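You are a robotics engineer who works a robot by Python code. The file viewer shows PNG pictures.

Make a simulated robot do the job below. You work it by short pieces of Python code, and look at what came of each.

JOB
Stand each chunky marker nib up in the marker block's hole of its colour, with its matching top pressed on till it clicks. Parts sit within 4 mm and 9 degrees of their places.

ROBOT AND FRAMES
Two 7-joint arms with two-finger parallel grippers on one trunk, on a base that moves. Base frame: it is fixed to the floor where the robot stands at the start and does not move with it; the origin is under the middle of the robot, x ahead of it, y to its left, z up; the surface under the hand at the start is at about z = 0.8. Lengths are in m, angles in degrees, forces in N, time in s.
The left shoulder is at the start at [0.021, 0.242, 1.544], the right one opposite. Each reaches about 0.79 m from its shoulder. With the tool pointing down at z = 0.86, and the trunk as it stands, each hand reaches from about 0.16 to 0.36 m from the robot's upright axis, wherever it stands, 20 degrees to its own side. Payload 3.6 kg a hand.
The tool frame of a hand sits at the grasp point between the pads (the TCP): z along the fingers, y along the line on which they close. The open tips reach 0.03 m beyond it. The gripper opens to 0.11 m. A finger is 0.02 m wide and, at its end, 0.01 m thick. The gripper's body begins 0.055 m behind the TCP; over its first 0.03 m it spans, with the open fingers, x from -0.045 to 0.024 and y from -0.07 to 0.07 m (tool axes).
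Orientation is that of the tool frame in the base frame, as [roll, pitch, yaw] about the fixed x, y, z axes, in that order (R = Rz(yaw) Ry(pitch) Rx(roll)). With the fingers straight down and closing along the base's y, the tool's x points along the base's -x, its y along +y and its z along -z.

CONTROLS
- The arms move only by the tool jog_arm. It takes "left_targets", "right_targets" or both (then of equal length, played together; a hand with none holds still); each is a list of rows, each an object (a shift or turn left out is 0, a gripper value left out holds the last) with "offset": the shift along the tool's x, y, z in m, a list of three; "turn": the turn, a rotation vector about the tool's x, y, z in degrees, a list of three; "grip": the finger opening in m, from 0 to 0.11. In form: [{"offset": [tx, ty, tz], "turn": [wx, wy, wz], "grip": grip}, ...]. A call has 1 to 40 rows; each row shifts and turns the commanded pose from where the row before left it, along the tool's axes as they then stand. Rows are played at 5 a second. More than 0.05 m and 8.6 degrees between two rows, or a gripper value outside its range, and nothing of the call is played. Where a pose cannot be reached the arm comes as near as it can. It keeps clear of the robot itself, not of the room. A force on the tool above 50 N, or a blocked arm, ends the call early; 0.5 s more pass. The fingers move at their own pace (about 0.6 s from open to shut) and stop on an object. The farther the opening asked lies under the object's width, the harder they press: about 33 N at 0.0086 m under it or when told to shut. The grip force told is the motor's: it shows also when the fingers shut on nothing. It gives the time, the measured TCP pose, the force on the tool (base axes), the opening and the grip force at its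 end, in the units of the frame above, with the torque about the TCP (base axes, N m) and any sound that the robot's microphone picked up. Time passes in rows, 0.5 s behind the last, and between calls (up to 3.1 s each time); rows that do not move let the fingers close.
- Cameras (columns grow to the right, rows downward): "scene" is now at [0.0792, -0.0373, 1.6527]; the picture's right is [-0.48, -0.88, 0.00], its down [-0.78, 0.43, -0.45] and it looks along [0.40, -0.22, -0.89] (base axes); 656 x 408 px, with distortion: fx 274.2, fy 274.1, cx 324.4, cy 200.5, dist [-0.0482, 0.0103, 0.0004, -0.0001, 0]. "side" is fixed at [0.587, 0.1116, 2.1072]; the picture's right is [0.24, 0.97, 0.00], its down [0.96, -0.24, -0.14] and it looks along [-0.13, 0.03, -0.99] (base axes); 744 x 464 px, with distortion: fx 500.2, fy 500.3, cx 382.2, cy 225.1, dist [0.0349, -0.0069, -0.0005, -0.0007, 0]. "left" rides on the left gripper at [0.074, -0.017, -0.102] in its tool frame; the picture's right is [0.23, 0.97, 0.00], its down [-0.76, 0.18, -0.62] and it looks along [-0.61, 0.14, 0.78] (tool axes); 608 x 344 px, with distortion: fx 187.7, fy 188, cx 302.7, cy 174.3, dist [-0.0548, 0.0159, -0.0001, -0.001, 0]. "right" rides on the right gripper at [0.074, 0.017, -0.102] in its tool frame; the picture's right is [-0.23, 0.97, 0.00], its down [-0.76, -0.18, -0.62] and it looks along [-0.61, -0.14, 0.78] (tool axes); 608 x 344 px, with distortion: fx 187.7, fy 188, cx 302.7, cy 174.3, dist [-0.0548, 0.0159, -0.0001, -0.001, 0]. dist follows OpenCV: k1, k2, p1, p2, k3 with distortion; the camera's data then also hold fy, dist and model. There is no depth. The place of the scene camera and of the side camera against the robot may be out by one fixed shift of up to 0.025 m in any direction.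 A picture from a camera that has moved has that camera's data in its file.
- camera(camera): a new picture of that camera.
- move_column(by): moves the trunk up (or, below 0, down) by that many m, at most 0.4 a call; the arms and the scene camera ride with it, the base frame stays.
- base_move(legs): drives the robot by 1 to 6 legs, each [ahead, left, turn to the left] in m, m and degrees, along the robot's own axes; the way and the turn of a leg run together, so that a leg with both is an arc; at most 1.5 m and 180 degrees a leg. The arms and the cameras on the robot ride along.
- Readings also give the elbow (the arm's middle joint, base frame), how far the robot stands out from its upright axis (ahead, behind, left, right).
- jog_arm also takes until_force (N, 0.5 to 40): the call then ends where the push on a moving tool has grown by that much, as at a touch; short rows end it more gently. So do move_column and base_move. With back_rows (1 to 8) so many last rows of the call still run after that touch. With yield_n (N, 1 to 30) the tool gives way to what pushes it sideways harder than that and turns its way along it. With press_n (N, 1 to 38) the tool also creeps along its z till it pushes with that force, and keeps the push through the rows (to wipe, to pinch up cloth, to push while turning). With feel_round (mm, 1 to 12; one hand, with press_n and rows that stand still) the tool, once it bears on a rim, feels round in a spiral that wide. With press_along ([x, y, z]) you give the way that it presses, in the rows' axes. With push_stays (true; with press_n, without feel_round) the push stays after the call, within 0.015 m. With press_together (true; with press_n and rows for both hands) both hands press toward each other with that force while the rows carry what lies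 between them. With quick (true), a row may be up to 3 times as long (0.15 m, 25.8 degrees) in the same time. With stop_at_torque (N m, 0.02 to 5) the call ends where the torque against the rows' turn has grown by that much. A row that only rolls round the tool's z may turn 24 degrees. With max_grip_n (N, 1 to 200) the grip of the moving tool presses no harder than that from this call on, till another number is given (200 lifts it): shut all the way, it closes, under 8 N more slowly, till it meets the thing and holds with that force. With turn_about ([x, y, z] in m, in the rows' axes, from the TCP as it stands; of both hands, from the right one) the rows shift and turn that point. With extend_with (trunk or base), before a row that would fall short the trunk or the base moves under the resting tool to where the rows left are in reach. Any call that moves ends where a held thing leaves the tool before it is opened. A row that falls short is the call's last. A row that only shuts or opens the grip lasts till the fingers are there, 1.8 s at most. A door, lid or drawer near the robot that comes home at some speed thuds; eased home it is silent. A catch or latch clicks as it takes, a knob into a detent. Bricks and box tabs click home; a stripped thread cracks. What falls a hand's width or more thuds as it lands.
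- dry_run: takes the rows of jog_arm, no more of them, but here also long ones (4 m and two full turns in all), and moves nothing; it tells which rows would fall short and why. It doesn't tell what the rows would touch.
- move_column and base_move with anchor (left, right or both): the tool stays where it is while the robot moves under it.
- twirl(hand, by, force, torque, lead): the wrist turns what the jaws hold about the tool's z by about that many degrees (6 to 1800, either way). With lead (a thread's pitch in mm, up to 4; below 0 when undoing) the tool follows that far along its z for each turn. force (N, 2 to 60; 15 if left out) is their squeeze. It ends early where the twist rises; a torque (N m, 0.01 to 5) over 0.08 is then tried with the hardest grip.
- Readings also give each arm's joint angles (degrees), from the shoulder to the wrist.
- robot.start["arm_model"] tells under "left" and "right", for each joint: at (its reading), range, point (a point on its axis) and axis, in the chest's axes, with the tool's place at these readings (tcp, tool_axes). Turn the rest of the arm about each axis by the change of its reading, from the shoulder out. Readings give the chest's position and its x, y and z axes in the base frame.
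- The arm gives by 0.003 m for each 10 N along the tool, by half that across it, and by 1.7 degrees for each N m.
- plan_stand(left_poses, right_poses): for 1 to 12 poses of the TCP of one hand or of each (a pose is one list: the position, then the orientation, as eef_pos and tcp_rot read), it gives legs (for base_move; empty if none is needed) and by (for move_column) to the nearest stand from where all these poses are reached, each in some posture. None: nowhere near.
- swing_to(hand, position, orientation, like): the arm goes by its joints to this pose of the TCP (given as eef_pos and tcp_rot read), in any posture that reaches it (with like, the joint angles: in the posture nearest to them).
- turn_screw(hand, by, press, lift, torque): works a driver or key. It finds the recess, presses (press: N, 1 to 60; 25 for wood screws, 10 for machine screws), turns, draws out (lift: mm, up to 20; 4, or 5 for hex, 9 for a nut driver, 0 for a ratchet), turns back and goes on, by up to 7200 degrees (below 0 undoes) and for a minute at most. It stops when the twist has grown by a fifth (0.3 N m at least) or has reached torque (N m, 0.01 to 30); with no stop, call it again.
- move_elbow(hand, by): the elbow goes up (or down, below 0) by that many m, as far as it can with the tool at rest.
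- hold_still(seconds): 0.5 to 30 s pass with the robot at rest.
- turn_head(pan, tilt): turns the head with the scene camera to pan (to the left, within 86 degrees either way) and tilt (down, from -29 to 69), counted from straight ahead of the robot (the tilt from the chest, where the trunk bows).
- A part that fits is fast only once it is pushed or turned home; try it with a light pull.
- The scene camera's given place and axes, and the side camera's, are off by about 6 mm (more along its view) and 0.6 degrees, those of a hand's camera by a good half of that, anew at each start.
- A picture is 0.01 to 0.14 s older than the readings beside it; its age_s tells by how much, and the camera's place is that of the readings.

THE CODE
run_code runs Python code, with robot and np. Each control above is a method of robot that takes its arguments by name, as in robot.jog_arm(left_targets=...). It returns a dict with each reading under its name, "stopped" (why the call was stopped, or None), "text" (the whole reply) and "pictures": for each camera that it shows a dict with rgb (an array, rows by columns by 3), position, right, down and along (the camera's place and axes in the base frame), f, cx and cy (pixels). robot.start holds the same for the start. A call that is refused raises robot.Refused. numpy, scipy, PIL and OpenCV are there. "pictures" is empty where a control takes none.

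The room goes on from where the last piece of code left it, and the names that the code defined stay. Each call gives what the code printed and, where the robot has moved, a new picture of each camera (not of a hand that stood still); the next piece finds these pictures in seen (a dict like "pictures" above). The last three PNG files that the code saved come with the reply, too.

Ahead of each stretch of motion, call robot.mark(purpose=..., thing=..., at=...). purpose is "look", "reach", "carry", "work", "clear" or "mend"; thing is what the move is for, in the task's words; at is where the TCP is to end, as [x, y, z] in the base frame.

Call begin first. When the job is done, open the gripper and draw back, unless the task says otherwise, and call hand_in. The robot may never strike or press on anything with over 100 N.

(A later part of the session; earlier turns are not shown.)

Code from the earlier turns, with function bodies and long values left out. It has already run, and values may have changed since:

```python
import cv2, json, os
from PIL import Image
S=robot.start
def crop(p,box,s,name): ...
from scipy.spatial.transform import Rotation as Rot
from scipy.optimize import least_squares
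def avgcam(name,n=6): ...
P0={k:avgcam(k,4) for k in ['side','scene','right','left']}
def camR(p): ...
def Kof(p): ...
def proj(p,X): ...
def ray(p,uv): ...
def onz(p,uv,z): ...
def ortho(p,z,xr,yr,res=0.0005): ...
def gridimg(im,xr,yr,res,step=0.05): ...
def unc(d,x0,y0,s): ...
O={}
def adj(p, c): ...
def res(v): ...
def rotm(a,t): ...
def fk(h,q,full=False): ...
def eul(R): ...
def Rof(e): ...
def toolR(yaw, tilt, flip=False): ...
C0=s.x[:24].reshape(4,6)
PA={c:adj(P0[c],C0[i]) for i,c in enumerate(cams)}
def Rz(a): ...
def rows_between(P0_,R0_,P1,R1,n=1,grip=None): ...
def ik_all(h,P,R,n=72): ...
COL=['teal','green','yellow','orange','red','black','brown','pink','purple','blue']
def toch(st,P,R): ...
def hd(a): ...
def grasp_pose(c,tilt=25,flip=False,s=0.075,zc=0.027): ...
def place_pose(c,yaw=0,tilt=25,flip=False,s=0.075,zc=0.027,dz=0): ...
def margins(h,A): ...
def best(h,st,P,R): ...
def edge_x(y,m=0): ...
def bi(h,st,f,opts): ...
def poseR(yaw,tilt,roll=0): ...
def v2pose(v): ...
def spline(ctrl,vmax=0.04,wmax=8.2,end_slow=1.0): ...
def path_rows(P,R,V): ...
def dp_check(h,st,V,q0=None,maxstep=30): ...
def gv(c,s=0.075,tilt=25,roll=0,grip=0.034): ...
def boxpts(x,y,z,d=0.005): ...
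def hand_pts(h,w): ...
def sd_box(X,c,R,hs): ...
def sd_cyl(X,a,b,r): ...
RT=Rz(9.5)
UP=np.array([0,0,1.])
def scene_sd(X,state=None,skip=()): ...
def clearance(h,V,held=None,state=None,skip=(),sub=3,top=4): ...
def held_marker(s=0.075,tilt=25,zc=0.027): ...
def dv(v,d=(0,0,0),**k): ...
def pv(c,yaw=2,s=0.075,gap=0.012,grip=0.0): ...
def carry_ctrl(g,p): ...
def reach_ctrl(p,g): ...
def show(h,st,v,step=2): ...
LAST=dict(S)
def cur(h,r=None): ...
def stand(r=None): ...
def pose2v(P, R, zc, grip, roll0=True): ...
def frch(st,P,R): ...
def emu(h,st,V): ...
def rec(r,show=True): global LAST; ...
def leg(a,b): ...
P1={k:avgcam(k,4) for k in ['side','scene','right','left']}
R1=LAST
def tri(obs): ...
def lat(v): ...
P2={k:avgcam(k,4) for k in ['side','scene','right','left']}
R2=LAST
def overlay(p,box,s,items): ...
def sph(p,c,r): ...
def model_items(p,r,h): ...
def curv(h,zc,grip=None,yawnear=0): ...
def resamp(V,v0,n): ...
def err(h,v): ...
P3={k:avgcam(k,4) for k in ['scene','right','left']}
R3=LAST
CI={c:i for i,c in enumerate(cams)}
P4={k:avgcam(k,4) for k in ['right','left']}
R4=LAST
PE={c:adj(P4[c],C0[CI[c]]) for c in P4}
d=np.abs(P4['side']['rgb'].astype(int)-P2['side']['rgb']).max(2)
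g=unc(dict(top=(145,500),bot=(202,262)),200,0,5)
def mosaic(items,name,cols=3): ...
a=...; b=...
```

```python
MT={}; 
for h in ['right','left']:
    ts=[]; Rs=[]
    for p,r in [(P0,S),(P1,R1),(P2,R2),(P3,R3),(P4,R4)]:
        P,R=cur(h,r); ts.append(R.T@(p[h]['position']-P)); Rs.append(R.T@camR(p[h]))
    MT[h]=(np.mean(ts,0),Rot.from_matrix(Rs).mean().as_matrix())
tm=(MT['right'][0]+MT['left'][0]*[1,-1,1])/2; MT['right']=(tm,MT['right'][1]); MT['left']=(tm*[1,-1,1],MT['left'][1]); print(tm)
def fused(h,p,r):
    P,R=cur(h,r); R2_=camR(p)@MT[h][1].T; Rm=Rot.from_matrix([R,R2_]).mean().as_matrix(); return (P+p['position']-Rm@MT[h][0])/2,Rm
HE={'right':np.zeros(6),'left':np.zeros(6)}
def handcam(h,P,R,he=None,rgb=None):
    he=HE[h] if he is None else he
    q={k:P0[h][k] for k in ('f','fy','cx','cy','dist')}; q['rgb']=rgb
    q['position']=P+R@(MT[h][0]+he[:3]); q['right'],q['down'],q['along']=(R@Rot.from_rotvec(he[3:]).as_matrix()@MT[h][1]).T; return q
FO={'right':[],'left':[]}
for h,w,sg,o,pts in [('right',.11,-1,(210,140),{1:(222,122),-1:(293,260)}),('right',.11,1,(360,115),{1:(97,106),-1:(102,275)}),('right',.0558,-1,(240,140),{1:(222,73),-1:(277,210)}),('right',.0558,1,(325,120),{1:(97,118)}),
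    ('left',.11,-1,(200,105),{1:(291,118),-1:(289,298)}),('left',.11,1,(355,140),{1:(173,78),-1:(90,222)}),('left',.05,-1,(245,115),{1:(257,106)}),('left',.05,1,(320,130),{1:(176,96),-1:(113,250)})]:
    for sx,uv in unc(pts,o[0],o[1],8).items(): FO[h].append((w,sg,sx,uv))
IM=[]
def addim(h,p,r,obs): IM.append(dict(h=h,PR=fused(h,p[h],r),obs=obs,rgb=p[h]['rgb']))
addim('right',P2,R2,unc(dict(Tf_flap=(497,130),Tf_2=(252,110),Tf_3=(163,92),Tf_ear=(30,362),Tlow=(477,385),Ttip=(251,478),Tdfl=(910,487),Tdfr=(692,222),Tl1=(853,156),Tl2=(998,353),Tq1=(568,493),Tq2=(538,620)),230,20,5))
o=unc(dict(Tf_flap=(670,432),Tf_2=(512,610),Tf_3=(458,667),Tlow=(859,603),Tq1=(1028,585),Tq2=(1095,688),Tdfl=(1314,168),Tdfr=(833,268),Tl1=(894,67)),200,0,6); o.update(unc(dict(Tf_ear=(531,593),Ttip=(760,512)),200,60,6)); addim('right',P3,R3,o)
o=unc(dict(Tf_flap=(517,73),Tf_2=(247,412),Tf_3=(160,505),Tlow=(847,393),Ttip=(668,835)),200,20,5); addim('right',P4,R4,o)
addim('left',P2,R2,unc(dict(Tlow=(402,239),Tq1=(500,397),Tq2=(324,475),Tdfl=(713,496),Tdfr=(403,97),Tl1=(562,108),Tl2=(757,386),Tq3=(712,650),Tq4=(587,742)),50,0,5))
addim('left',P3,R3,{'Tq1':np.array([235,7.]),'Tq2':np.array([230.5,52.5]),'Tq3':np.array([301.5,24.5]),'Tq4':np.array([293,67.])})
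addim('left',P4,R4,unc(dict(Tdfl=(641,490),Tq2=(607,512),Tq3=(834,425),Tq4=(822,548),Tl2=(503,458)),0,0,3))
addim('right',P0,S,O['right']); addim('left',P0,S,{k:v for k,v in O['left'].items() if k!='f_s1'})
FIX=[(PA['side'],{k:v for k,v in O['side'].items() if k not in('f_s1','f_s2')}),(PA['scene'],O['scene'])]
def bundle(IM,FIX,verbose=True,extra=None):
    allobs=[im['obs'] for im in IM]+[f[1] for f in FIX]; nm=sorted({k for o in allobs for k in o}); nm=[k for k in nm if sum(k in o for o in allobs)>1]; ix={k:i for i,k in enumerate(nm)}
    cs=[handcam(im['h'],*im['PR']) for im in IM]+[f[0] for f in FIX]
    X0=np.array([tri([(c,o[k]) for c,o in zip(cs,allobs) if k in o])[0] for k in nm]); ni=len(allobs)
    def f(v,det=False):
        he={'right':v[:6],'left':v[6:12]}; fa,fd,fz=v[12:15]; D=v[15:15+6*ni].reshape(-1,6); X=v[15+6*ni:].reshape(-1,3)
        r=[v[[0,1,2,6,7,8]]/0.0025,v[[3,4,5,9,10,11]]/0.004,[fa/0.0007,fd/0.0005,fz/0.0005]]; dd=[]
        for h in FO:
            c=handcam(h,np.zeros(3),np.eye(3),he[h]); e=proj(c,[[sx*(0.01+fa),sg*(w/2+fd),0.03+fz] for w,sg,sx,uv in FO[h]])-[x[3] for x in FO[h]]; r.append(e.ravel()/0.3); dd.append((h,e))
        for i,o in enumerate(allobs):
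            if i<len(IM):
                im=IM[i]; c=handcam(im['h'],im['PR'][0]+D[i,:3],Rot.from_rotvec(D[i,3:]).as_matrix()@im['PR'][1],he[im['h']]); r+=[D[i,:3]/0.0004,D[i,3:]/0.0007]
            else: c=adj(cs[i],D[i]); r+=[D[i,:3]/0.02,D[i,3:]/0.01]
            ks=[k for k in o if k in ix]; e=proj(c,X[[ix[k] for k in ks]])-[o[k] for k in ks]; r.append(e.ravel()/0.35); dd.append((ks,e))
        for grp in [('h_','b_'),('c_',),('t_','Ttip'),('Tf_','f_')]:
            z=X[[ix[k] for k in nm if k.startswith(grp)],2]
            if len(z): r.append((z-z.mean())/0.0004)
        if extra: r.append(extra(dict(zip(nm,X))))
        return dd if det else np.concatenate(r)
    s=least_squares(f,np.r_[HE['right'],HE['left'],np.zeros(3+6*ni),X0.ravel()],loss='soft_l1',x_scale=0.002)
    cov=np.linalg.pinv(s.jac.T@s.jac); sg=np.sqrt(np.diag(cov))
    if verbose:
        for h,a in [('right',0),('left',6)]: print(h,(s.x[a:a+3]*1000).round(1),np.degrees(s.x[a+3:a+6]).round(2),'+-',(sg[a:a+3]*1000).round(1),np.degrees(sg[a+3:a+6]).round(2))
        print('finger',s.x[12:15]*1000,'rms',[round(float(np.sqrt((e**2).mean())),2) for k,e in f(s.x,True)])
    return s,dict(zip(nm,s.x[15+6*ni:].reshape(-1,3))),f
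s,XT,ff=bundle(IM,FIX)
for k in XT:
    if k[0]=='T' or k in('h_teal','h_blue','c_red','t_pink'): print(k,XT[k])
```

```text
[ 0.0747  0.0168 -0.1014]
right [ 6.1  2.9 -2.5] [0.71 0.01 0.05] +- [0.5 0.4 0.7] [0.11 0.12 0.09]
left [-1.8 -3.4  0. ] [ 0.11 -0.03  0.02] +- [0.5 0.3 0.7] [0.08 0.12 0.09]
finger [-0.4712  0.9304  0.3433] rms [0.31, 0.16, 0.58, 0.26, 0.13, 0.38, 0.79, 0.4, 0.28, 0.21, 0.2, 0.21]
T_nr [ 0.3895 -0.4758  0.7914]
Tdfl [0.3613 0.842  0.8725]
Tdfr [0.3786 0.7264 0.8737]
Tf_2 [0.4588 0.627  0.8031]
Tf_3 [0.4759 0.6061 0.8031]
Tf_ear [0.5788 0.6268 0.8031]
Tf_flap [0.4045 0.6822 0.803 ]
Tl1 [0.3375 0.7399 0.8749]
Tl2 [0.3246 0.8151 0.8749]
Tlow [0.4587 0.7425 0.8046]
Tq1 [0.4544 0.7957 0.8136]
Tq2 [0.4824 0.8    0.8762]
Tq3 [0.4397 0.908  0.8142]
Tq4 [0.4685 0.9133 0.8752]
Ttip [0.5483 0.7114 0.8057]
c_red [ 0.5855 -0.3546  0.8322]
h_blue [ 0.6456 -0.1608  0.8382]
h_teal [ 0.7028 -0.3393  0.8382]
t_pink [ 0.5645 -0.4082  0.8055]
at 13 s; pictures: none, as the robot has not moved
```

```python
from scipy.ndimage import map_coordinates
HE['right']=s.x[:6].copy(); HE['left']=s.x[6:12].copy()
def unit(a): a=np.array(a,float); return a/np.linalg.norm(a)
def perp(u):
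    a=unit(np.cross(u,[0,0,1] if abs(u[2])<0.9 else [1,0,0])); return a,np.cross(u,a)
def sil(c,a,u,r,ts):
    d=c-a; d=d-(d@u)*u; D=np.linalg.norm(d); d/=D; e=np.cross(u,d); k=r/D; q=np.sqrt(1-k*k)
    X=np.vstack([a+np.outer(ts,u)+r*(k*d+sg*q*e) for sg in (1,-1)]); return X,np.tile(u,(len(X),1))
def arc(c,a,u,r,side,n=9,half=65):
    # side +1: arc facing the camera, -1: away, 0: whole circle
    d=c-a; d=unit(d-(d@u)*u); e=np.cross(u,d)
    t=np.radians(np.linspace(-half,half,n)+(180 if side<0 else 0)) if side else np.linspace(0,2*np.pi,n,endpoint=False)
    return a+r*(np.outer(np.cos(t),d)+np.outer(np.sin(t),e)),-np.outer(np.sin(t),d)+np.outer(np.cos(t),e)
def endarc(c,a,u,r,n=9):
    # outline of an end face whose outward normal is u
    return arc(c,a,u,r,-1 if (c-a)@u>0 else 1,n)
def cat(*L): return np.vstack([x[0] for x in L]),np.vstack([x[1] for x in L])
def edges(img,uv,nr,L):
    t=np.arange(-L-1,L+1.01,0.25); tg=np.c_[-nr[:,1],nr[:,0]]; prof=0
    for o in (-0.7,0,0.7):
        pts=uv[:,None]+t[None,:,None]*nr[:,None]+o*tg[:,None]
        prof=prof+np.stack([map_coordinates(img[...,k],[pts[...,1],pts[...,0]],order=1,mode='nearest') for k in range(3)],-1)/3
    g=np.linalg.norm(prof[:,6:]-prof[:,:-6],axis=2); tt=t[3:-3]; g2=g*np.exp(-0.5*(tt/(1.2*L))**2); i=g2.argmax(1); off=np.zeros(len(uv))
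    for j in range(len(uv)):
        w=np.where(np.abs(tt-tt[i[j]])<=1.6,np.maximum(g[j]-0.6*g[j,i[j]],0),0); off[j]=(w@tt)/(w.sum()+1e-9)
    return off,g[np.arange(len(uv)),i]
def gripmask(h,w,grow=2):
    c=handcam(h,np.zeros(3),np.eye(3)); m=np.zeros((344,608),np.uint8)
    for sg in (1,-1):
        for (x,y,z) in [((-.01,.01),(0,.011),(0.005,.03)),((-.011,.011),(0,.017),(-.055,0.01))]:
            X=np.array([[a,sg*(w/2+b),cc] for a in x for b in y for cc in z]); cv2.fillConvexPoly(m,cv2.convexHull(proj(c,X).round().astype(np.int32)),1)
    poly=np.array([(100,344),(150,270),(170,232),(436,196),(468,245),(535,344)]) if h=='right' else np.array([(40,344),(130,235),(166,183),(448,226),(482,275),(545,344)])
    cv2.fillPoly(m,[poly.astype(np.int32)],1); return cv2.dilate(m,np.ones((2*grow+1,2*grow+1),np.uint8))
def view(h,p,r):
    P,R=fused(h,p,r); c=handcam(h,P,R,rgb=p['rgb']); c['P']=P; c['R']=R; c['mask']=gripmask(h,r[h+'_gripper_width']); return c
def fit(model,x0,views,sig,Ls=(5,3,2,2),gmin=7,draw=None,scale=5,pad=15):
    x=np.array(x0,float); x0=np.array(x0,float); sig=np.array(sig,float)
    for L in Ls:
        M=[]
        for c in views:
            X,T=model(x,c['position']); uv=proj(c,X); tg=proj(c,X+1e-4*T)-uv; tg/=np.linalg.norm(tg,axis=1)[:,None]; nr=np.c_[tg[:,1],-tg[:,0]]
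            H,W=c['rgb'].shape[:2]; ok=(uv[:,0]>3)&(uv[:,0]<W-4)&(uv[:,1]>2)&(uv[:,1]<H-4)&((X-c['position'])@c['along']>0.01)
            if c.get('mask') is not None: ok&=c['mask'][np.clip(uv[:,1],0,H-1).round().astype(int),np.clip(uv[:,0],0,W-1).round().astype(int)]==0
            off,g=edges(c['rgb'].astype(float),uv,nr,L); ok&=g>gmin; M.append((uv+off[:,None]*nr,nr,ok,np.minimum(1,g/25)))
        def f(x): return np.concatenate([(((proj(c,model(x,c['position'])[0])-m[0])*m[1]).sum(1)*m[3])[m[2]]/0.35 for c,m in zip(views,M)]+[(x-x0)/sig])
        so=least_squares(f,x,x_scale=np.minimum(sig,0.01),loss='cauchy' if L<4 else 'soft_l1'); x=so.x
    sd_=np.sqrt(np.diag(np.linalg.pinv(so.jac.T@so.jac))); e=so.fun[:-len(x)]*0.35
    info=dict(n=len(e),med=round(float(np.median(np.abs(e))),2),sd=sd_)
    if draw:
        ims=[]
        for c,m in zip(views,M):
            uv=proj(c,model(x,c['position'])[0]); u=uv[m[2]]; lo=np.floor(u.min(0)).astype(int)-pad; hi=np.ceil(u.max(0)).astype(int)+pad
            im=np.array(Image.fromarray(c['rgb']).crop((*lo,*hi)).resize(tuple((hi-lo)*scale),Image.BICUBIC))
            for a,b,k in zip(uv,m[0],m[2]):
                if k:
                    cv2.circle(im,tuple(((b-lo+.5)*scale).astype(int)),1,(255,255,0),-1); cv2.circle(im,tuple(((a-lo+.5)*scale).astype(int)),1,(255,0,0),-1)
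            ims.append(im)
        H=max(i.shape[0] for i in ims); Image.fromarray(np.hstack([np.pad(i,((0,H-i.shape[0]),(0,0),(0,0))) for i in ims])).save(draw)
    return x,info
def lying(x,c):
    # butt x,y,z, heading(rad), radius, barrel length
    a=x[:3]; u=np.array([np.cos(x[3]),np.sin(x[3]),0]); sh=a+x[5]*u
    return cat(sil(c,a,u,x[4],np.linspace(0.006,0.09,22)),endarc(c,a,-u,x[4]*0.94),arc(c,sh,u,x[4]*0.94 if (c-sh)@u<0 else 0.0062,1,7,40))
Vs=[view('right',p['right'],r) for p,r in [(P2,R2),(P3,R3),(P4,R4)]]
x,info=fit(lying,[0.428,0.686,0.807,np.radians(12),0.0087,0.098],Vs,[.01,.01,.005,.1,.001,.005],draw='a.png'); print(x,np.degrees(x[3]),info)
def capm(x,c):
    a=x[:3]; return cat(sil(c,a,UP,x[3],np.linspace(0.003,x[4]-0.003,12)),endarc(c,a,-UP,x[3]),endarc(c,a+x[4]*UP,UP,x[3]-0.0004))
vl=view('left',P4['left'],R4); b=onz(vl,g['bot'],0.799)[0]; print(b,onz(vl,g['top'],0.835))
x2,info=fit(capm,[b[0],b[1],0.799,0.0095,0.035],[vl],[.01,.01,.0003,.002,.004],draw='b.png'); print(x2,info)
```

```text
[0.4296 0.6866 0.8197 0.2102 0.004  0.0896] 12.04129701464494 {'n': 170, 'med': 0.19, 'sd': array([0.0002, 0.0002, 0.0011, 0.0036, 0.0001, 0.0006])}
[0.2873 0.8585 0.799 ] [[0.289  0.8583 0.835 ]]
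[0.2892 0.8581 0.799  0.009  0.0366] {'n': 42, 'med': 0.15, 'sd': array([0.0005, 0.0001, 0.0003, 0.0001, 0.0002])}
at 13 s; pictures: a.png, b.png
```

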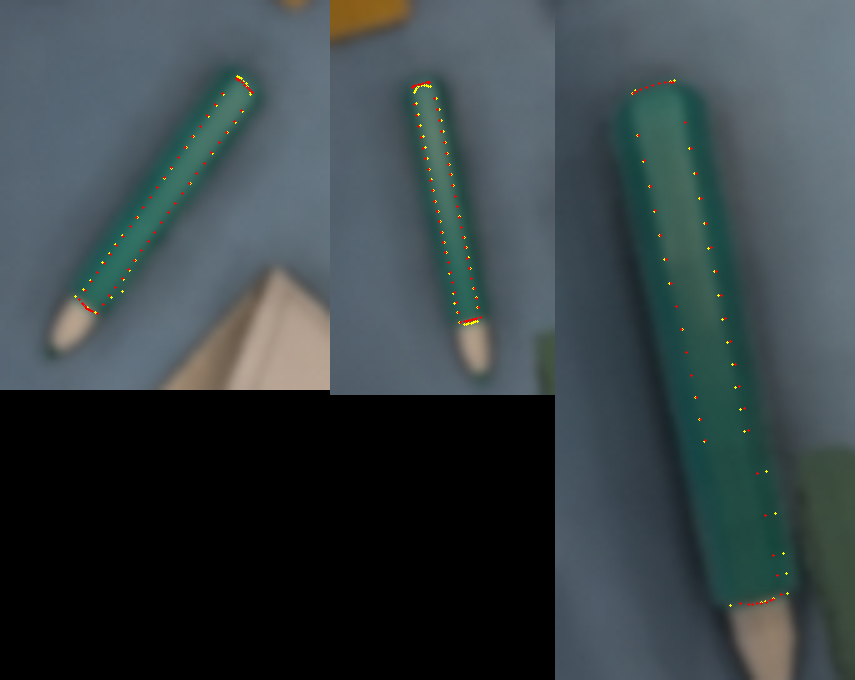

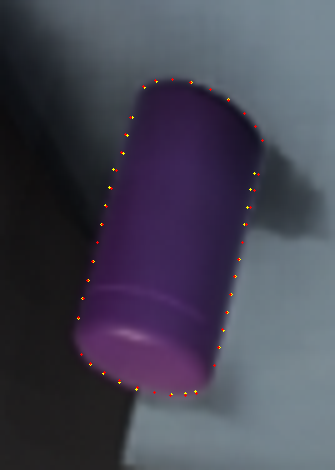

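```python
def feat(rgb,wl=0.25):
    a=rgb.astype(float)+8; s_=a.sum(2,keepdims=True); ch=a/s_*300
    return ch+wl*np.log(s_)*60
_edges=edges; WL=[0.2]
def edges(img,uv,nr,L): return _edges(img if WL[0] is None else feat(img,WL[0]),uv,nr,L)
x,info=fit(lying,[0.428,0.686,0.807,np.radians(12),0.0087,0.098],Vs,[.01,.01,.005,.1,.001,.005],Ls=(3,2,2),gmin=5,draw='a.png'); print(x,np.degrees(x[3]),info)
x1,info=fit(lying,[0.428,0.686,0.807,np.radians(12),0.0087,0.098],Vs[2:],[.01,.01,.0001,.1,.001,.005],Ls=(3,2,2),gmin=5); print(x1,np.degrees(x1[3]),info)
print(onz(Vs[2],IM[2]['obs']['Ttip'],0.807),onz(Vs[2],IM[2]['obs']['Tlow'],0.8046),fused('right',P4['right'],R4)[0])
```

```text
[0.429  0.6863 0.8127 0.2102 0.008  0.0904] 12.044788572321476 {'n': 174, 'med': 0.15, 'sd': array([0.0003, 0.0002, 0.0011, 0.0035, 0.0001, 0.0006])}
[0.4284 0.6861 0.807  0.2023 0.0081 0.093 ] 11.588935157108402 {'n': 57, 'med': 0.09, 'sd': array([0.0003, 0.0002, 0.0001, 0.004 , 0.0001, 0.0004])}
[[0.5482 0.7105 0.807 ]] [[0.4592 0.7417 0.8046]] [0.5095 0.684  0.8708]
at 13 s; pictures: a.png
```

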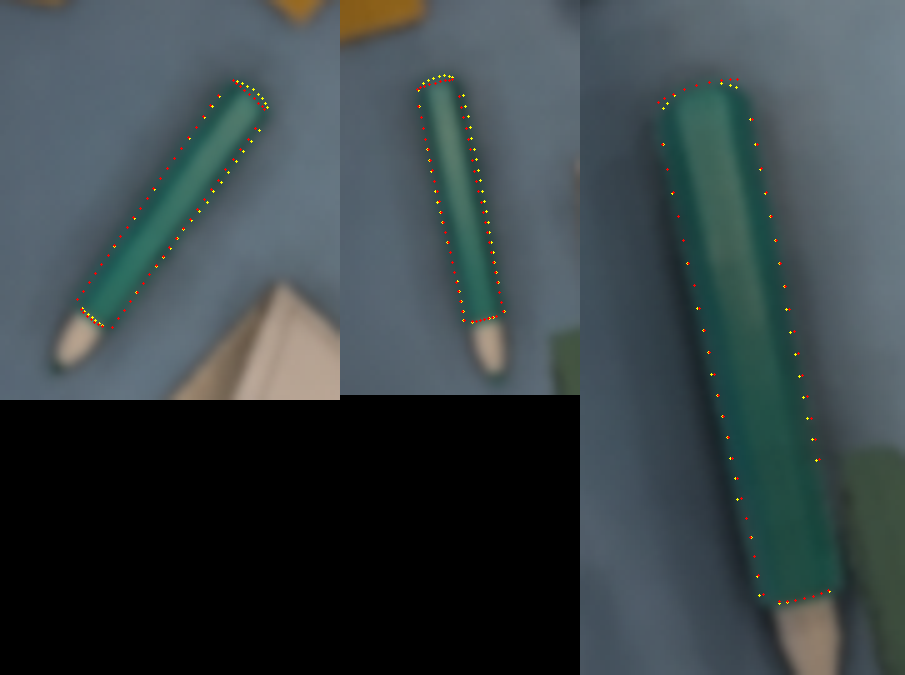

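```python
def here(h):
    r=LAST; p=r['pictures'].get(h)
    return fused(h,p,r) if p is not None else cur(h)
def jog(h,V,start=None,show=True,**kw):
    P,R=start if start is not None else here(h)
    r=rec(robot.jog_arm(**{h+'_targets':path_rows(P,R,V)},**kw),False)
    if show:
        P,R=here(h); P1,R1=v2pose(V[-1])
        print('t',r['clock'],'stop:',r['stopped'],'| P',P.round(4),'err',((P-P1)*1000).round(1),np.degrees(Rot.from_matrix(R@R1.T).as_rotvec()).round(1),'F',r[h+'_contact_force'],'w',r[h+'_gripper_width'],r[h+'_gripper_force'],'q',np.round(r[h+'_joint angles']).astype(int))
        known=('clock','left_','right_','trunk travel','robot x','stands out','chest ','head pan','left joints allow','right joints allow')
        for l in r['text'].split('\n'):
            if not l.startswith(known): print('  >>',l)
    return r
C=x1[:3]+0.07*hd(11.6); gT=np.r_[C[:2],0.807,10.5,-18,0,0.026,0.056]; gT=dv(gT,-0.015*lat(gT))
v0=pose2v(*here('right'),0.026,0.056); print(v0,gT)
V=np.vstack([np.linspace(v0,dv(gT,(0,0,0.005)),8)[1:]]+[dv(gT,(0,0,0.005-0.001*i)) for i in range(1,11)])
robot.mark(purpose='reach',thing='teal marker',at=[float(a) for a in v2pose(gT)[0]])
r=jog('right',V,until_force=3)
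P,R=here('right'); print('lowest corner z',(P+R@[-0.01,0,0.03])[2],(P+R@[0.01,0,0.03])[2])
```

```text
[  0.5014   0.6827   0.8458  10.5    -18.1      0.       0.026    0.056 ] [  0.4997   0.6854   0.807   10.5    -18.       0.       0.026    0.056 ]
t 16.2 stop: stopped in row 15 (right hand): the force on the tool changed by as much as was asked; the commanded pose now lies on the row's line, as far along as the tool got | P [0.5085 0.6876 0.8316] err [0.9 0.7 4.9] [-0.   0.1  0. ] F [-0.7, -0.8, 1.0] w 0.0557 0.0 q [ 37 -14  58  70 104 122 146]
  >> stopped in row 15 (right hand): the force on the tool changed by as much as was asked; the commanded pose now lies on the row's line, as far along as the tool got
lowest corner z 0.7999777637548592 0.8061912923474738
at 16 s; pictures: scene, right, side
```

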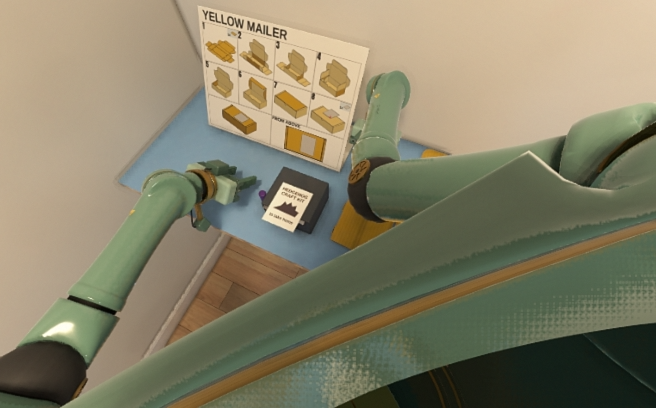

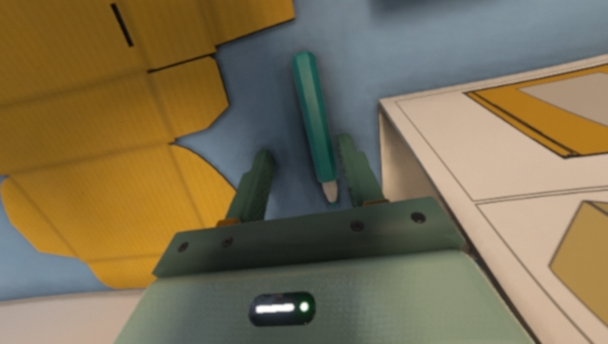

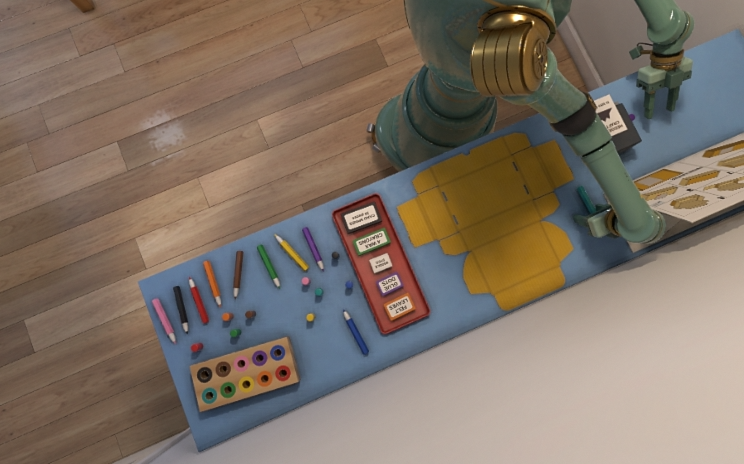

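```python
ZT=0.800
P5={'right':avgcam('right',3)}; R5=LAST
P,R=here('right')
robot.mark(purpose='reach',thing='teal marker',at=[float(a) for a in P])
up=list(map(float,R.T@[0,0,0.0006]))
r=rec(robot.jog_arm(right_targets=[{'offset':up,'grip':0.044},{'grip':0.034},{'grip':0.024},{'grip':0.0}],max_grip_n=15))
P6={'right':avgcam('right',3)}; R6=LAST
crop(P6['right'],(230,30,380,230),5,'a.png')
```

```text
t 18.8 stopped: None base [0.0338, 0.4844, 62.2] chest [0.0439, 0.5, 1.3289]
  left [0.2801, 0.9192, 0.8719] [-179.9, 44.9, -175.0] F [0.3, -0.4, 0.0] w 0.0499 0.1 q [33.1, 11.3, -53.5, 70.0, 58.6, -45.7, -10.8]
  right [0.5075, 0.6877, 0.8323] [179.9, -17.9, -169.5] F [0.3, -0.2, 0.9] w 0.0168 12.9 q [37.2, -14.8, 58.4, 69.8, 103.8, 121.7, 145.8]
  >> right joints allow a turn about the tool's z of: [20.0, -350.0]
at 19 s; pictures: scene, right, side, a.png
```

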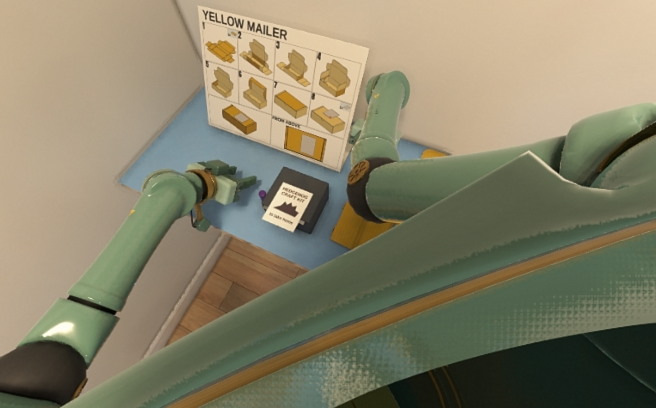

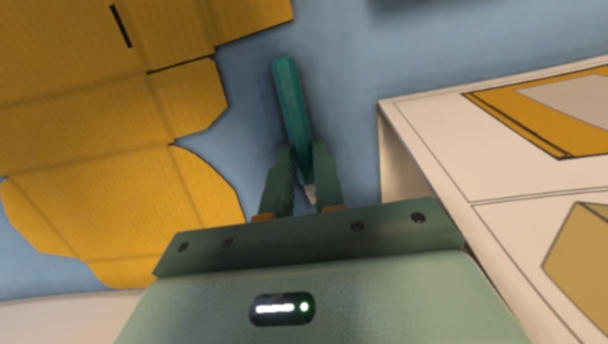

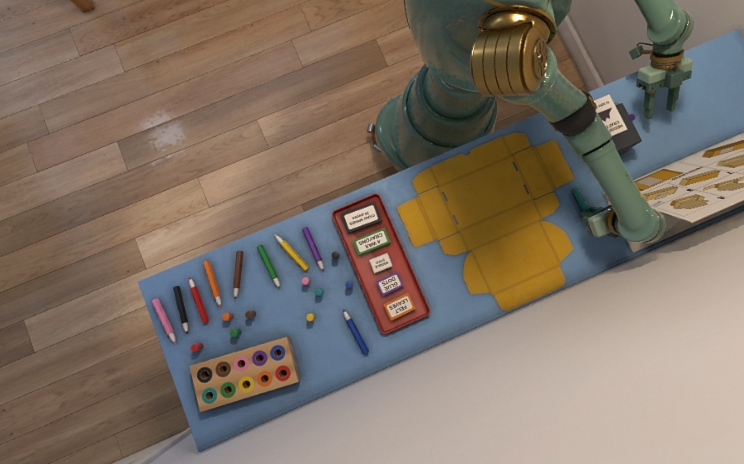

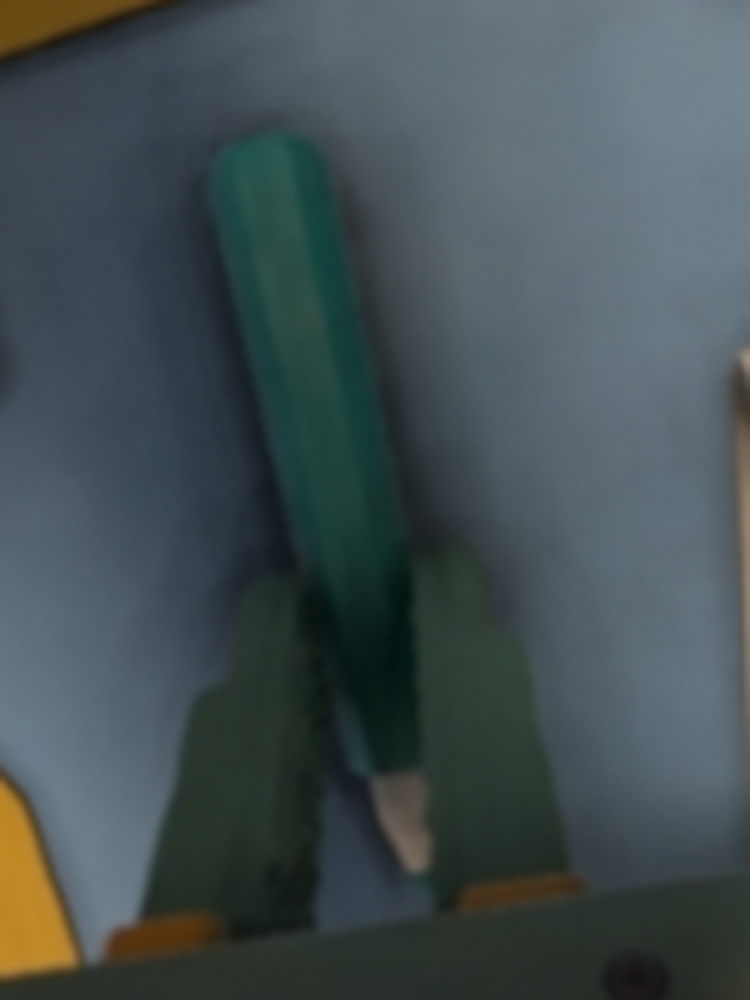

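```python
def extra(X): return np.array([(np.mean([X[k][2] for k in X if k.startswith(('t_','Ttip'))])-0.8074)/0.0002])
s,XT,ff=bundle(IM,FIX,extra=extra); HE['right']=s.x[:6].copy(); HE['left']=s.x[6:12].copy()
ni=len(IM)+2; Dn=s.x[15:15+6*ni].reshape(-1,6); SIDE=adj(PA['side'],Dn[-2]); 
for k in ['Tdfl','Tdfr','Tlow','h_teal','h_blue','c_red','t_pink','T_nr']: print(k,XT[k])
def inhand(x,c):
    # in tool frame: axis point at y, z (x=0), lean, skew, s, radius
    u=np.array([-np.cos(x[2])*np.cos(x[3]),np.sin(x[3]),-np.sin(x[2])*np.cos(x[3])]); a=np.array([0,x[0],x[1]])-x[4]*u
    return cat(sil(c,a,u,x[5],np.linspace(0.005,0.066,22)),endarc(c,a,-u,x[5]*0.93))
def toolview(h,p,w):
    c=handcam(h,np.zeros(3),np.eye(3),rgb=p['rgb']); c['mask']=gripmask(h,w); return c
P,R=fused('right',P6['right'],R6); zc=(P[2]-0.8074)/-R[2,2]; print('zc from table',zc)
xi,info=fit(inhand,[0,zc,np.radians(18),0,0.07,0.0082],[toolview('right',P6['right'],0.0168)],[.003,.0002,.002,.05,.01,.001],Ls=(3,2,2),gmin=5); print(xi,np.degrees(xi[2:4]),info)
vl=view('left',P4['left'],R4); WL[0]=None
x2,info=fit(capm,[0.289,0.858,0.80,0.009,0.036],[vl],[.01,.01,.0001,.002,.004]); print(x2,info); WL[0]=0.2
BOW=2.85; FWD=0.018
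def toch(st,P,R):
    Rb=Rz(st[2])@rotm([0,1,0],np.radians(BOW)); return Rb.T@(P-np.array([st[0],st[1],st[3]])-FWD*hd(st[2])),Rb.T@R
for h in ['left','right']:
    A=ik_all(h,*toch(stand(),*cur(h)),360); q=np.array(LAST[h+'_joint angles']); print(A[np.abs(A[:,:7]-q).sum(1).argmin(),:7].round(1),q)
for hdg in [62,45,35,25,15]:
    o=[]
    for yaw in [-60,-70,-80]:
        v=np.r_[x2[:2],0.821,yaw,42,0,0.024,0.036]; st=(0.034,0.484,hdg,1.329); A=ik_all('left',*toch(st,*v2pose(v)),48)
        if len(A): A=A[A[:,5]<0]
        if len(A): m=margins('left',A); o.append((int(m.max()),A[m.argmax(),:7].round().astype(int).tolist()))
        else: o.append(None)
    print(hdg,o)
```

```text
right [ 6.3  2.8 -2.8] [ 0.67 -0.01  0.02] +- [0.5 0.4 0.6] [0.11 0.12 0.09]
left [-1.7 -3.4 -0.2] [ 0.13 -0.06  0.03] +- [0.5 0.3 0.6] [0.08 0.12 0.09]
finger [-0.4593  0.9787  0.1911] rms [0.31, 0.16, 0.59, 0.25, 0.14, 0.38, 0.78, 0.4, 0.27, 0.21, 0.19, 0.21]
Tdfl [0.3612 0.842  0.8727]
Tdfr [0.3786 0.7265 0.874 ]
Tlow [0.4587 0.7425 0.805 ]
h_teal [ 0.7016 -0.3387  0.8398]
h_blue [ 0.6447 -0.1606  0.8398]
c_red [ 0.5847 -0.3538  0.8337]
t_pink [ 0.5637 -0.4073  0.8073]
T_nr [ 0.3893 -0.4745  0.7934]
zc from table 0.026745094699981136
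[0.     0.0267 0.3142 0.0059 0.0702 0.0082] [18.0018  0.3392] {'n': 46, 'med': 0.11, 'sd': array([0.0003, 0.0002, 0.002 , 0.0061, 0.0003, 0.0001])}
[0.2877 0.8583 0.8    0.009  0.0363] {'n': 42, 'med': 0.16, 'sd': array([0.0002, 0.0001, 0.0001, 0.0001, 0.0002])}
[ 33.6  11.3 -54.   69.8  59.  -45.7 -10.6] [ 33.1  11.3 -53.5  70.   58.6 -45.7 -10.8]
[ 37.1 -14.6  58.3  70.1 103.7 122.1 145.4] [ 37.2 -14.8  58.4  69.8 103.8 121.7 145.8]
62 [None, None, None]
45 [(30, [31, 7, -21, 52, 89, -100, -70]), (18, [37, -3, 0, 40, 73, -113, -80]), (-3, [49, -4, 1, 18, 66, -108, -95])]
35 [(45, [24, 25, -31, 67, 102, -87, -66]), (37, [26, 16, -18, 59, 97, -105, -70]), (28, [31, 8, -6, 50, 89, -120, -76])]
25 [(55, [12, 35, -23, 78, 104, -81, -65]), (49, [16, 30, -19, 72, 105, -96, -69]), (43, [19, 21, -8, 65, 100, -115, -71])]
15 [(58, [-5, 37, -6, 86, 103, -80, -65]), (56, [1, 37, -9, 81, 108, -89, -69]), (53, [6, 32, -5, 75, 108, -104, -72])]
at 19 s; pictures: none, as the robot has not moved
```

```python
v0=pose2v(*here('right'),0.0267,0.0); e=np.r_[0.445,0.615,0.93,25,5,0,0.0267,0.0]
V=spline([v0,dv(v0,np.array([0,0,0.04])-0.004*lat(v0)),dv(v0,np.array([-0.01,0,0.085])-0.045*lat(v0)),e],vmax=0.03,wmax=6)
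m,i,Q=dp_check('right',stand(),V,np.array(LAST['right_joint angles'])); print(m,len(V),Q[-1,:7].round())
print(clearance('right',[dv(v,(0.0045,0.0153,-0.0088),grip=0.017) for v in V],held_marker(0.07,18),skip=('table','Mteal')))
d=robot.dry_run(right_targets=path_rows(*here('right'),V))['text']; print(d)
if d.startswith('every row'):
    robot.mark(purpose='carry',thing='teal marker',at=[float(a) for a in v2pose(e)[0]])
    r=jog('right',V)
```

```text
4.076075091106688 10 [ -4.  17.   1. 128. 128. 156. 160.]
[('body', 'board', np.float64(9.6), 0.0), ('body', 'wall', np.float64(32.2), 0.0), ('fing', 'board', np.float64(32.6), 0.0), ('held', 'board', np.float64(54.6), 0.0)]
every row is in reach
t 22.3 stop: None | P [0.4457 0.6139 0.9557] err [ 2.8 -0.1 -0.9] [-0.2  0.2 -0.1] F [0.2, -0.8, 0.0] w 0.0166 12.2 q [ -4  14   3 127 122 159 152]
at 22 s; pictures: scene, right, side
```

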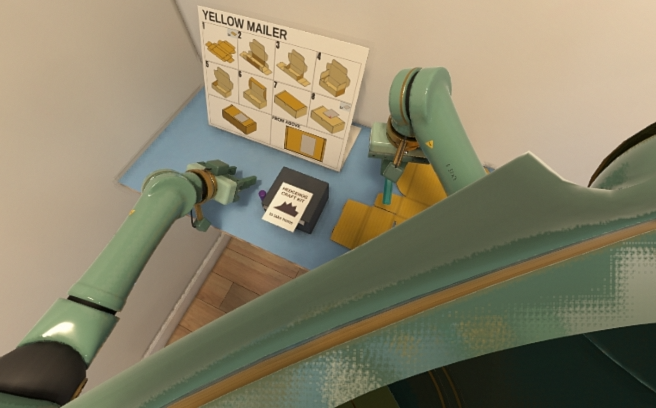

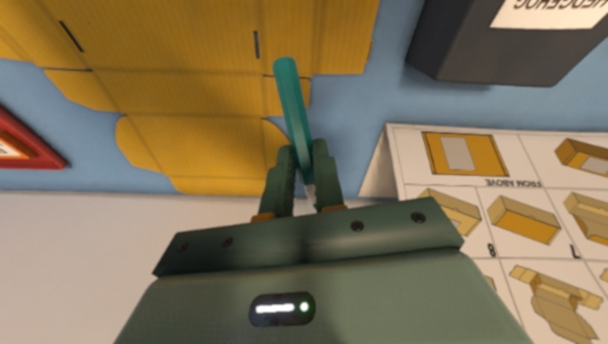

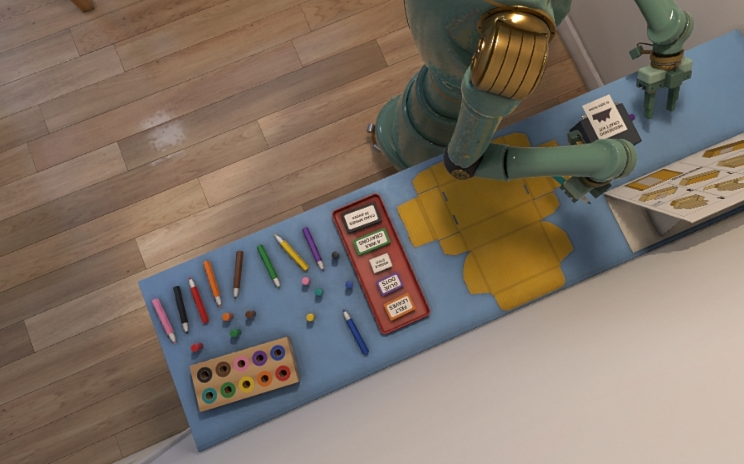

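```python
robot.mark(purpose='reach',thing='purple top',at=[0.283,0.874,0.839])
r=rec(robot.base_move(legs=[[0,0,-35]],anchor='left'))
P7={'left':avgcam('left',3)}; R7=LAST
vl=view('left',P7['left'],R7); WL[0]=None
x2,info=fit(capm,[0.288,0.858,0.80,0.009,0.0363],[vl],[.02,.02,.0001,.0002,.0003],Ls=(8,5,3,2,2),draw='a.png'); print(x2,info); WL[0]=0.2
```

```text
t 27.7 stopped: None base [0.034, 0.4823, 27.5] chest [0.0518, 0.4907, 1.3309]
  left [0.278, 0.92, 0.8727] [179.9, 44.6, -175.0] F [-1.3, -0.5, -0.4] w 0.0499 0.0 q [-2.6, 42.5, -25.8, 102.9, 37.9, -39.3, 20.6]
  right [0.4471, 0.3562, 0.9553] [-179.9, 4.7, 170.0] F [-0.4, -0.3, 0.0] w 0.0166 13.3 q [-3.6, 13.5, 2.7, 127.2, 122.1, 159.4, 152.4]
[0.2903 0.8579 0.8    0.0091 0.0369] {'n': 42, 'med': 0.11, 'sd': array([0.0002, 0.0001, 0.0001, 0.0001, 0.0002])}
at 28 s; pictures: scene, right, side, a.png
```

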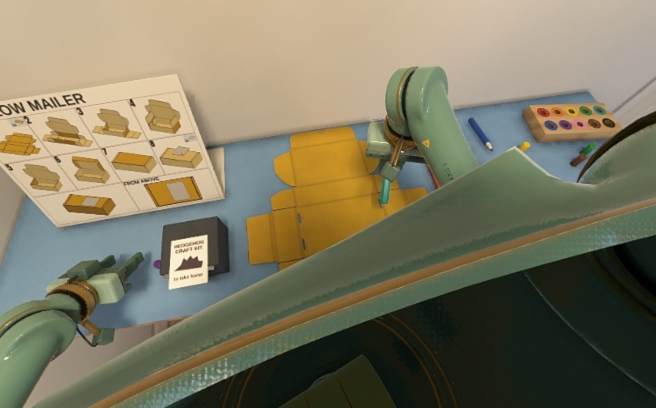

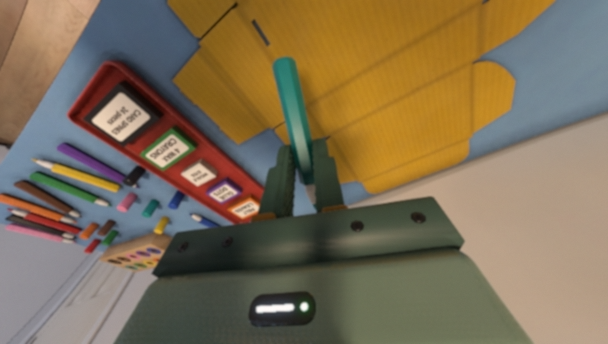

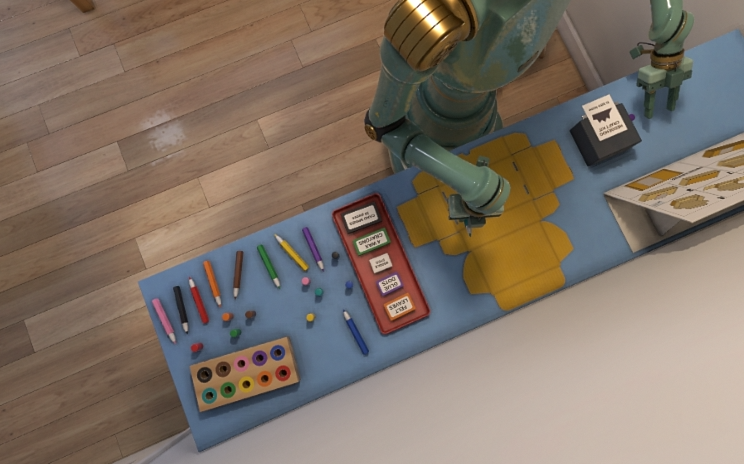

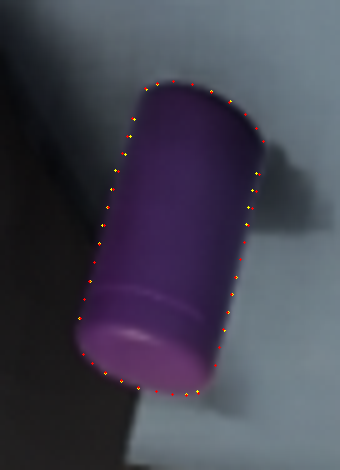

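```python
HO={c:XT['h_'+c].copy() for c in COL}; CP={c:XT['c_'+c]*[1,1,0]+[0,0,0.8365] for c in COL if c!='purple'}; CP['purple']=np.array([0.2895,0.858,0.8365])
_sd=scene_sd
def scene_sd(X,state=None,skip=()):
    o=_sd(X,state,skip)
    o['disp']=sd_box(X,np.array([0.370,0.784,0.8375])-0.06*hd(8.5),Rz(8.5),np.array([.061,.0595,.0375]))
    Rb=RT@rotm([0,1,0],np.radians(25)); o['board']=sd_box(X,np.array([0.4587,0.7425,0.8])+Rb@[0.004,0.22,0.156],Rb,np.array([.005,.22,.156]))
    o['tray']=sd_box(X,np.array([0.495,0.145,0.81]),RT,np.array([.18,.07,.025])); o['wall']=o['wall']-0.012
    return o
gP=np.r_[CP['purple'][:2],0.8215,-70,42,0,0.024,0.036]
hL=dv(gP,-0.026*hd(-70)+[0,0,0.014]); v0=pose2v(*here('left'),0.024,0.05)
V=spline([v0,dv(hL,-0.02*hd(-70)+[0,0,0.012],yaw=-45),hL])
W=np.vstack([V,gP]); m,i,Q=dp_check('left',stand(),W,np.array(LAST['left_joint angles'])); print(m,len(V),Q[-1,:7].round())
print(clearance('left',W)); d=robot.dry_run(left_targets=path_rows(*here('left'),W))['text']; print(d)
if d.startswith('every row'):
    robot.mark(purpose='reach',thing='purple top',at=[float(a) for a in v2pose(gP)[0]])
    r=jog('left',V)
    P8={'left':avgcam('left',3)}; R8=LAST; vl2=view('left',P8['left'],R8); WL[0]=None
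    x3,info=fit(capm,[0.2895,0.858,0.80,0.009,0.0365],[vl2],[.02,.02,.0001,.0002,.0003],Ls=(5,3,2,2)); print(x3,info)
    x4,info=fit(capm,x3,[vl,vl2],[.02,.02,.001,.0005,.002],Ls=(3,2,2),draw='a.png'); print(x4,info); WL[0]=0.2
```

```text
41.86922774793379 12 [  18.   24.  -14.   68.  101. -102.  -68.]
[('fing', 'Cpurple', np.float64(8.2), 12.0), ('fing', 'disp', np.float64(8.8), 12.0), ('fing', 'table', np.float64(10.3), 12.0), ('cam', 'table', np.float64(40.8), 12.0)]
every row is in reach
t 30.7 stop: None | P [0.2757 0.8971 0.852 ] err [ 0.6 -0.4 -1.3] [-0.3 -0.3 -0.2] F [0.5, -0.3, 0.5] w 0.0363 0.0 q [ 33  44 -56  69 125 -75 -79]
[0.2878 0.8585 0.8    0.0095 0.0361] {'n': 42, 'med': 0.13, 'sd': array([0.0002, 0.0004, 0.0001, 0.0001, 0.0002])}
[0.2883 0.8583 0.7997 0.0091 0.0366] {'n': 84, 'med': 0.42, 'sd': array([0.0002, 0.0001, 0.0002, 0.0001, 0.0002])}
at 31 s; pictures: scene, left, side, a.png
```

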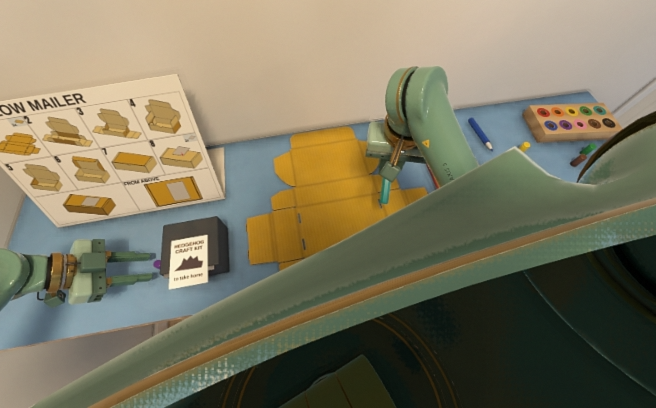

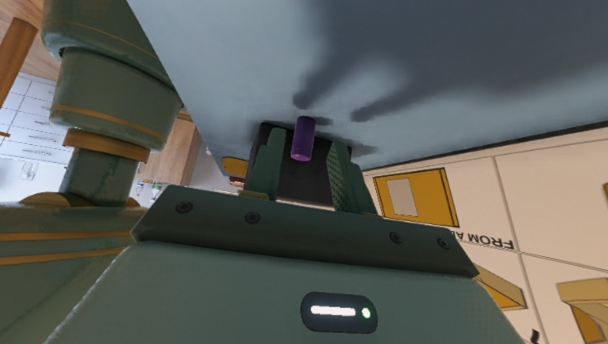

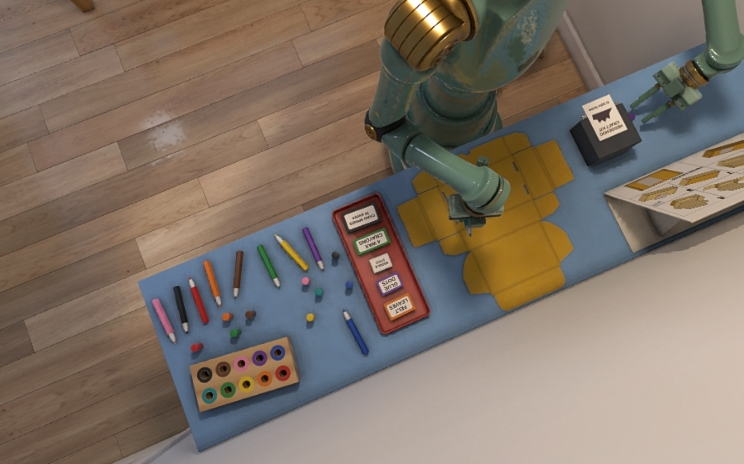

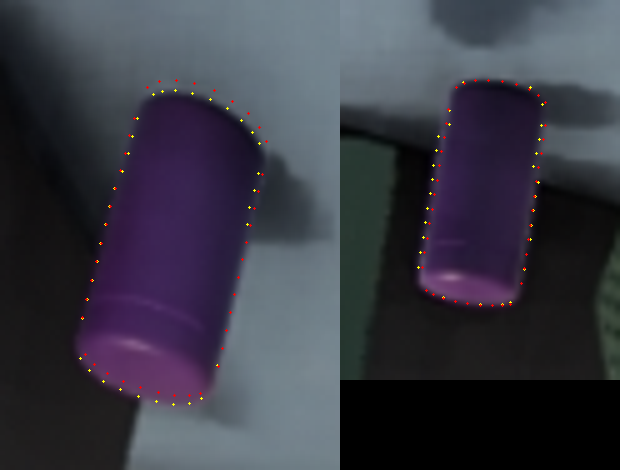

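```python
gP=np.r_[0.288,0.8585,0.8215,-70,42,0,0.024,0.032]; v0=pose2v(*here('left'),0.024,0.036)
V=np.vstack([spline([v0,gP],vmax=0.012),dv(gP,grip=0.028),dv(gP,grip=0.022),dv(gP,grip=0.0)])
r=jog('left',V,max_grip_n=25)
P9={'left':avgcam('left',3)}; R9=LAST
crop(P9['left'],(240,90,380,220),6,'a.png')
```

```text
t 33.6 stop: None | P [0.2824 0.8739 0.8385] err [-0.1  0.3 -0.8] [0.1 0.  0.3] F [0.1, 0.2, 1.1] w 0.0178 22.9 q [ 32  42 -57  69 121 -72 -77]
at 34 s; pictures: scene, left, side, a.png
```

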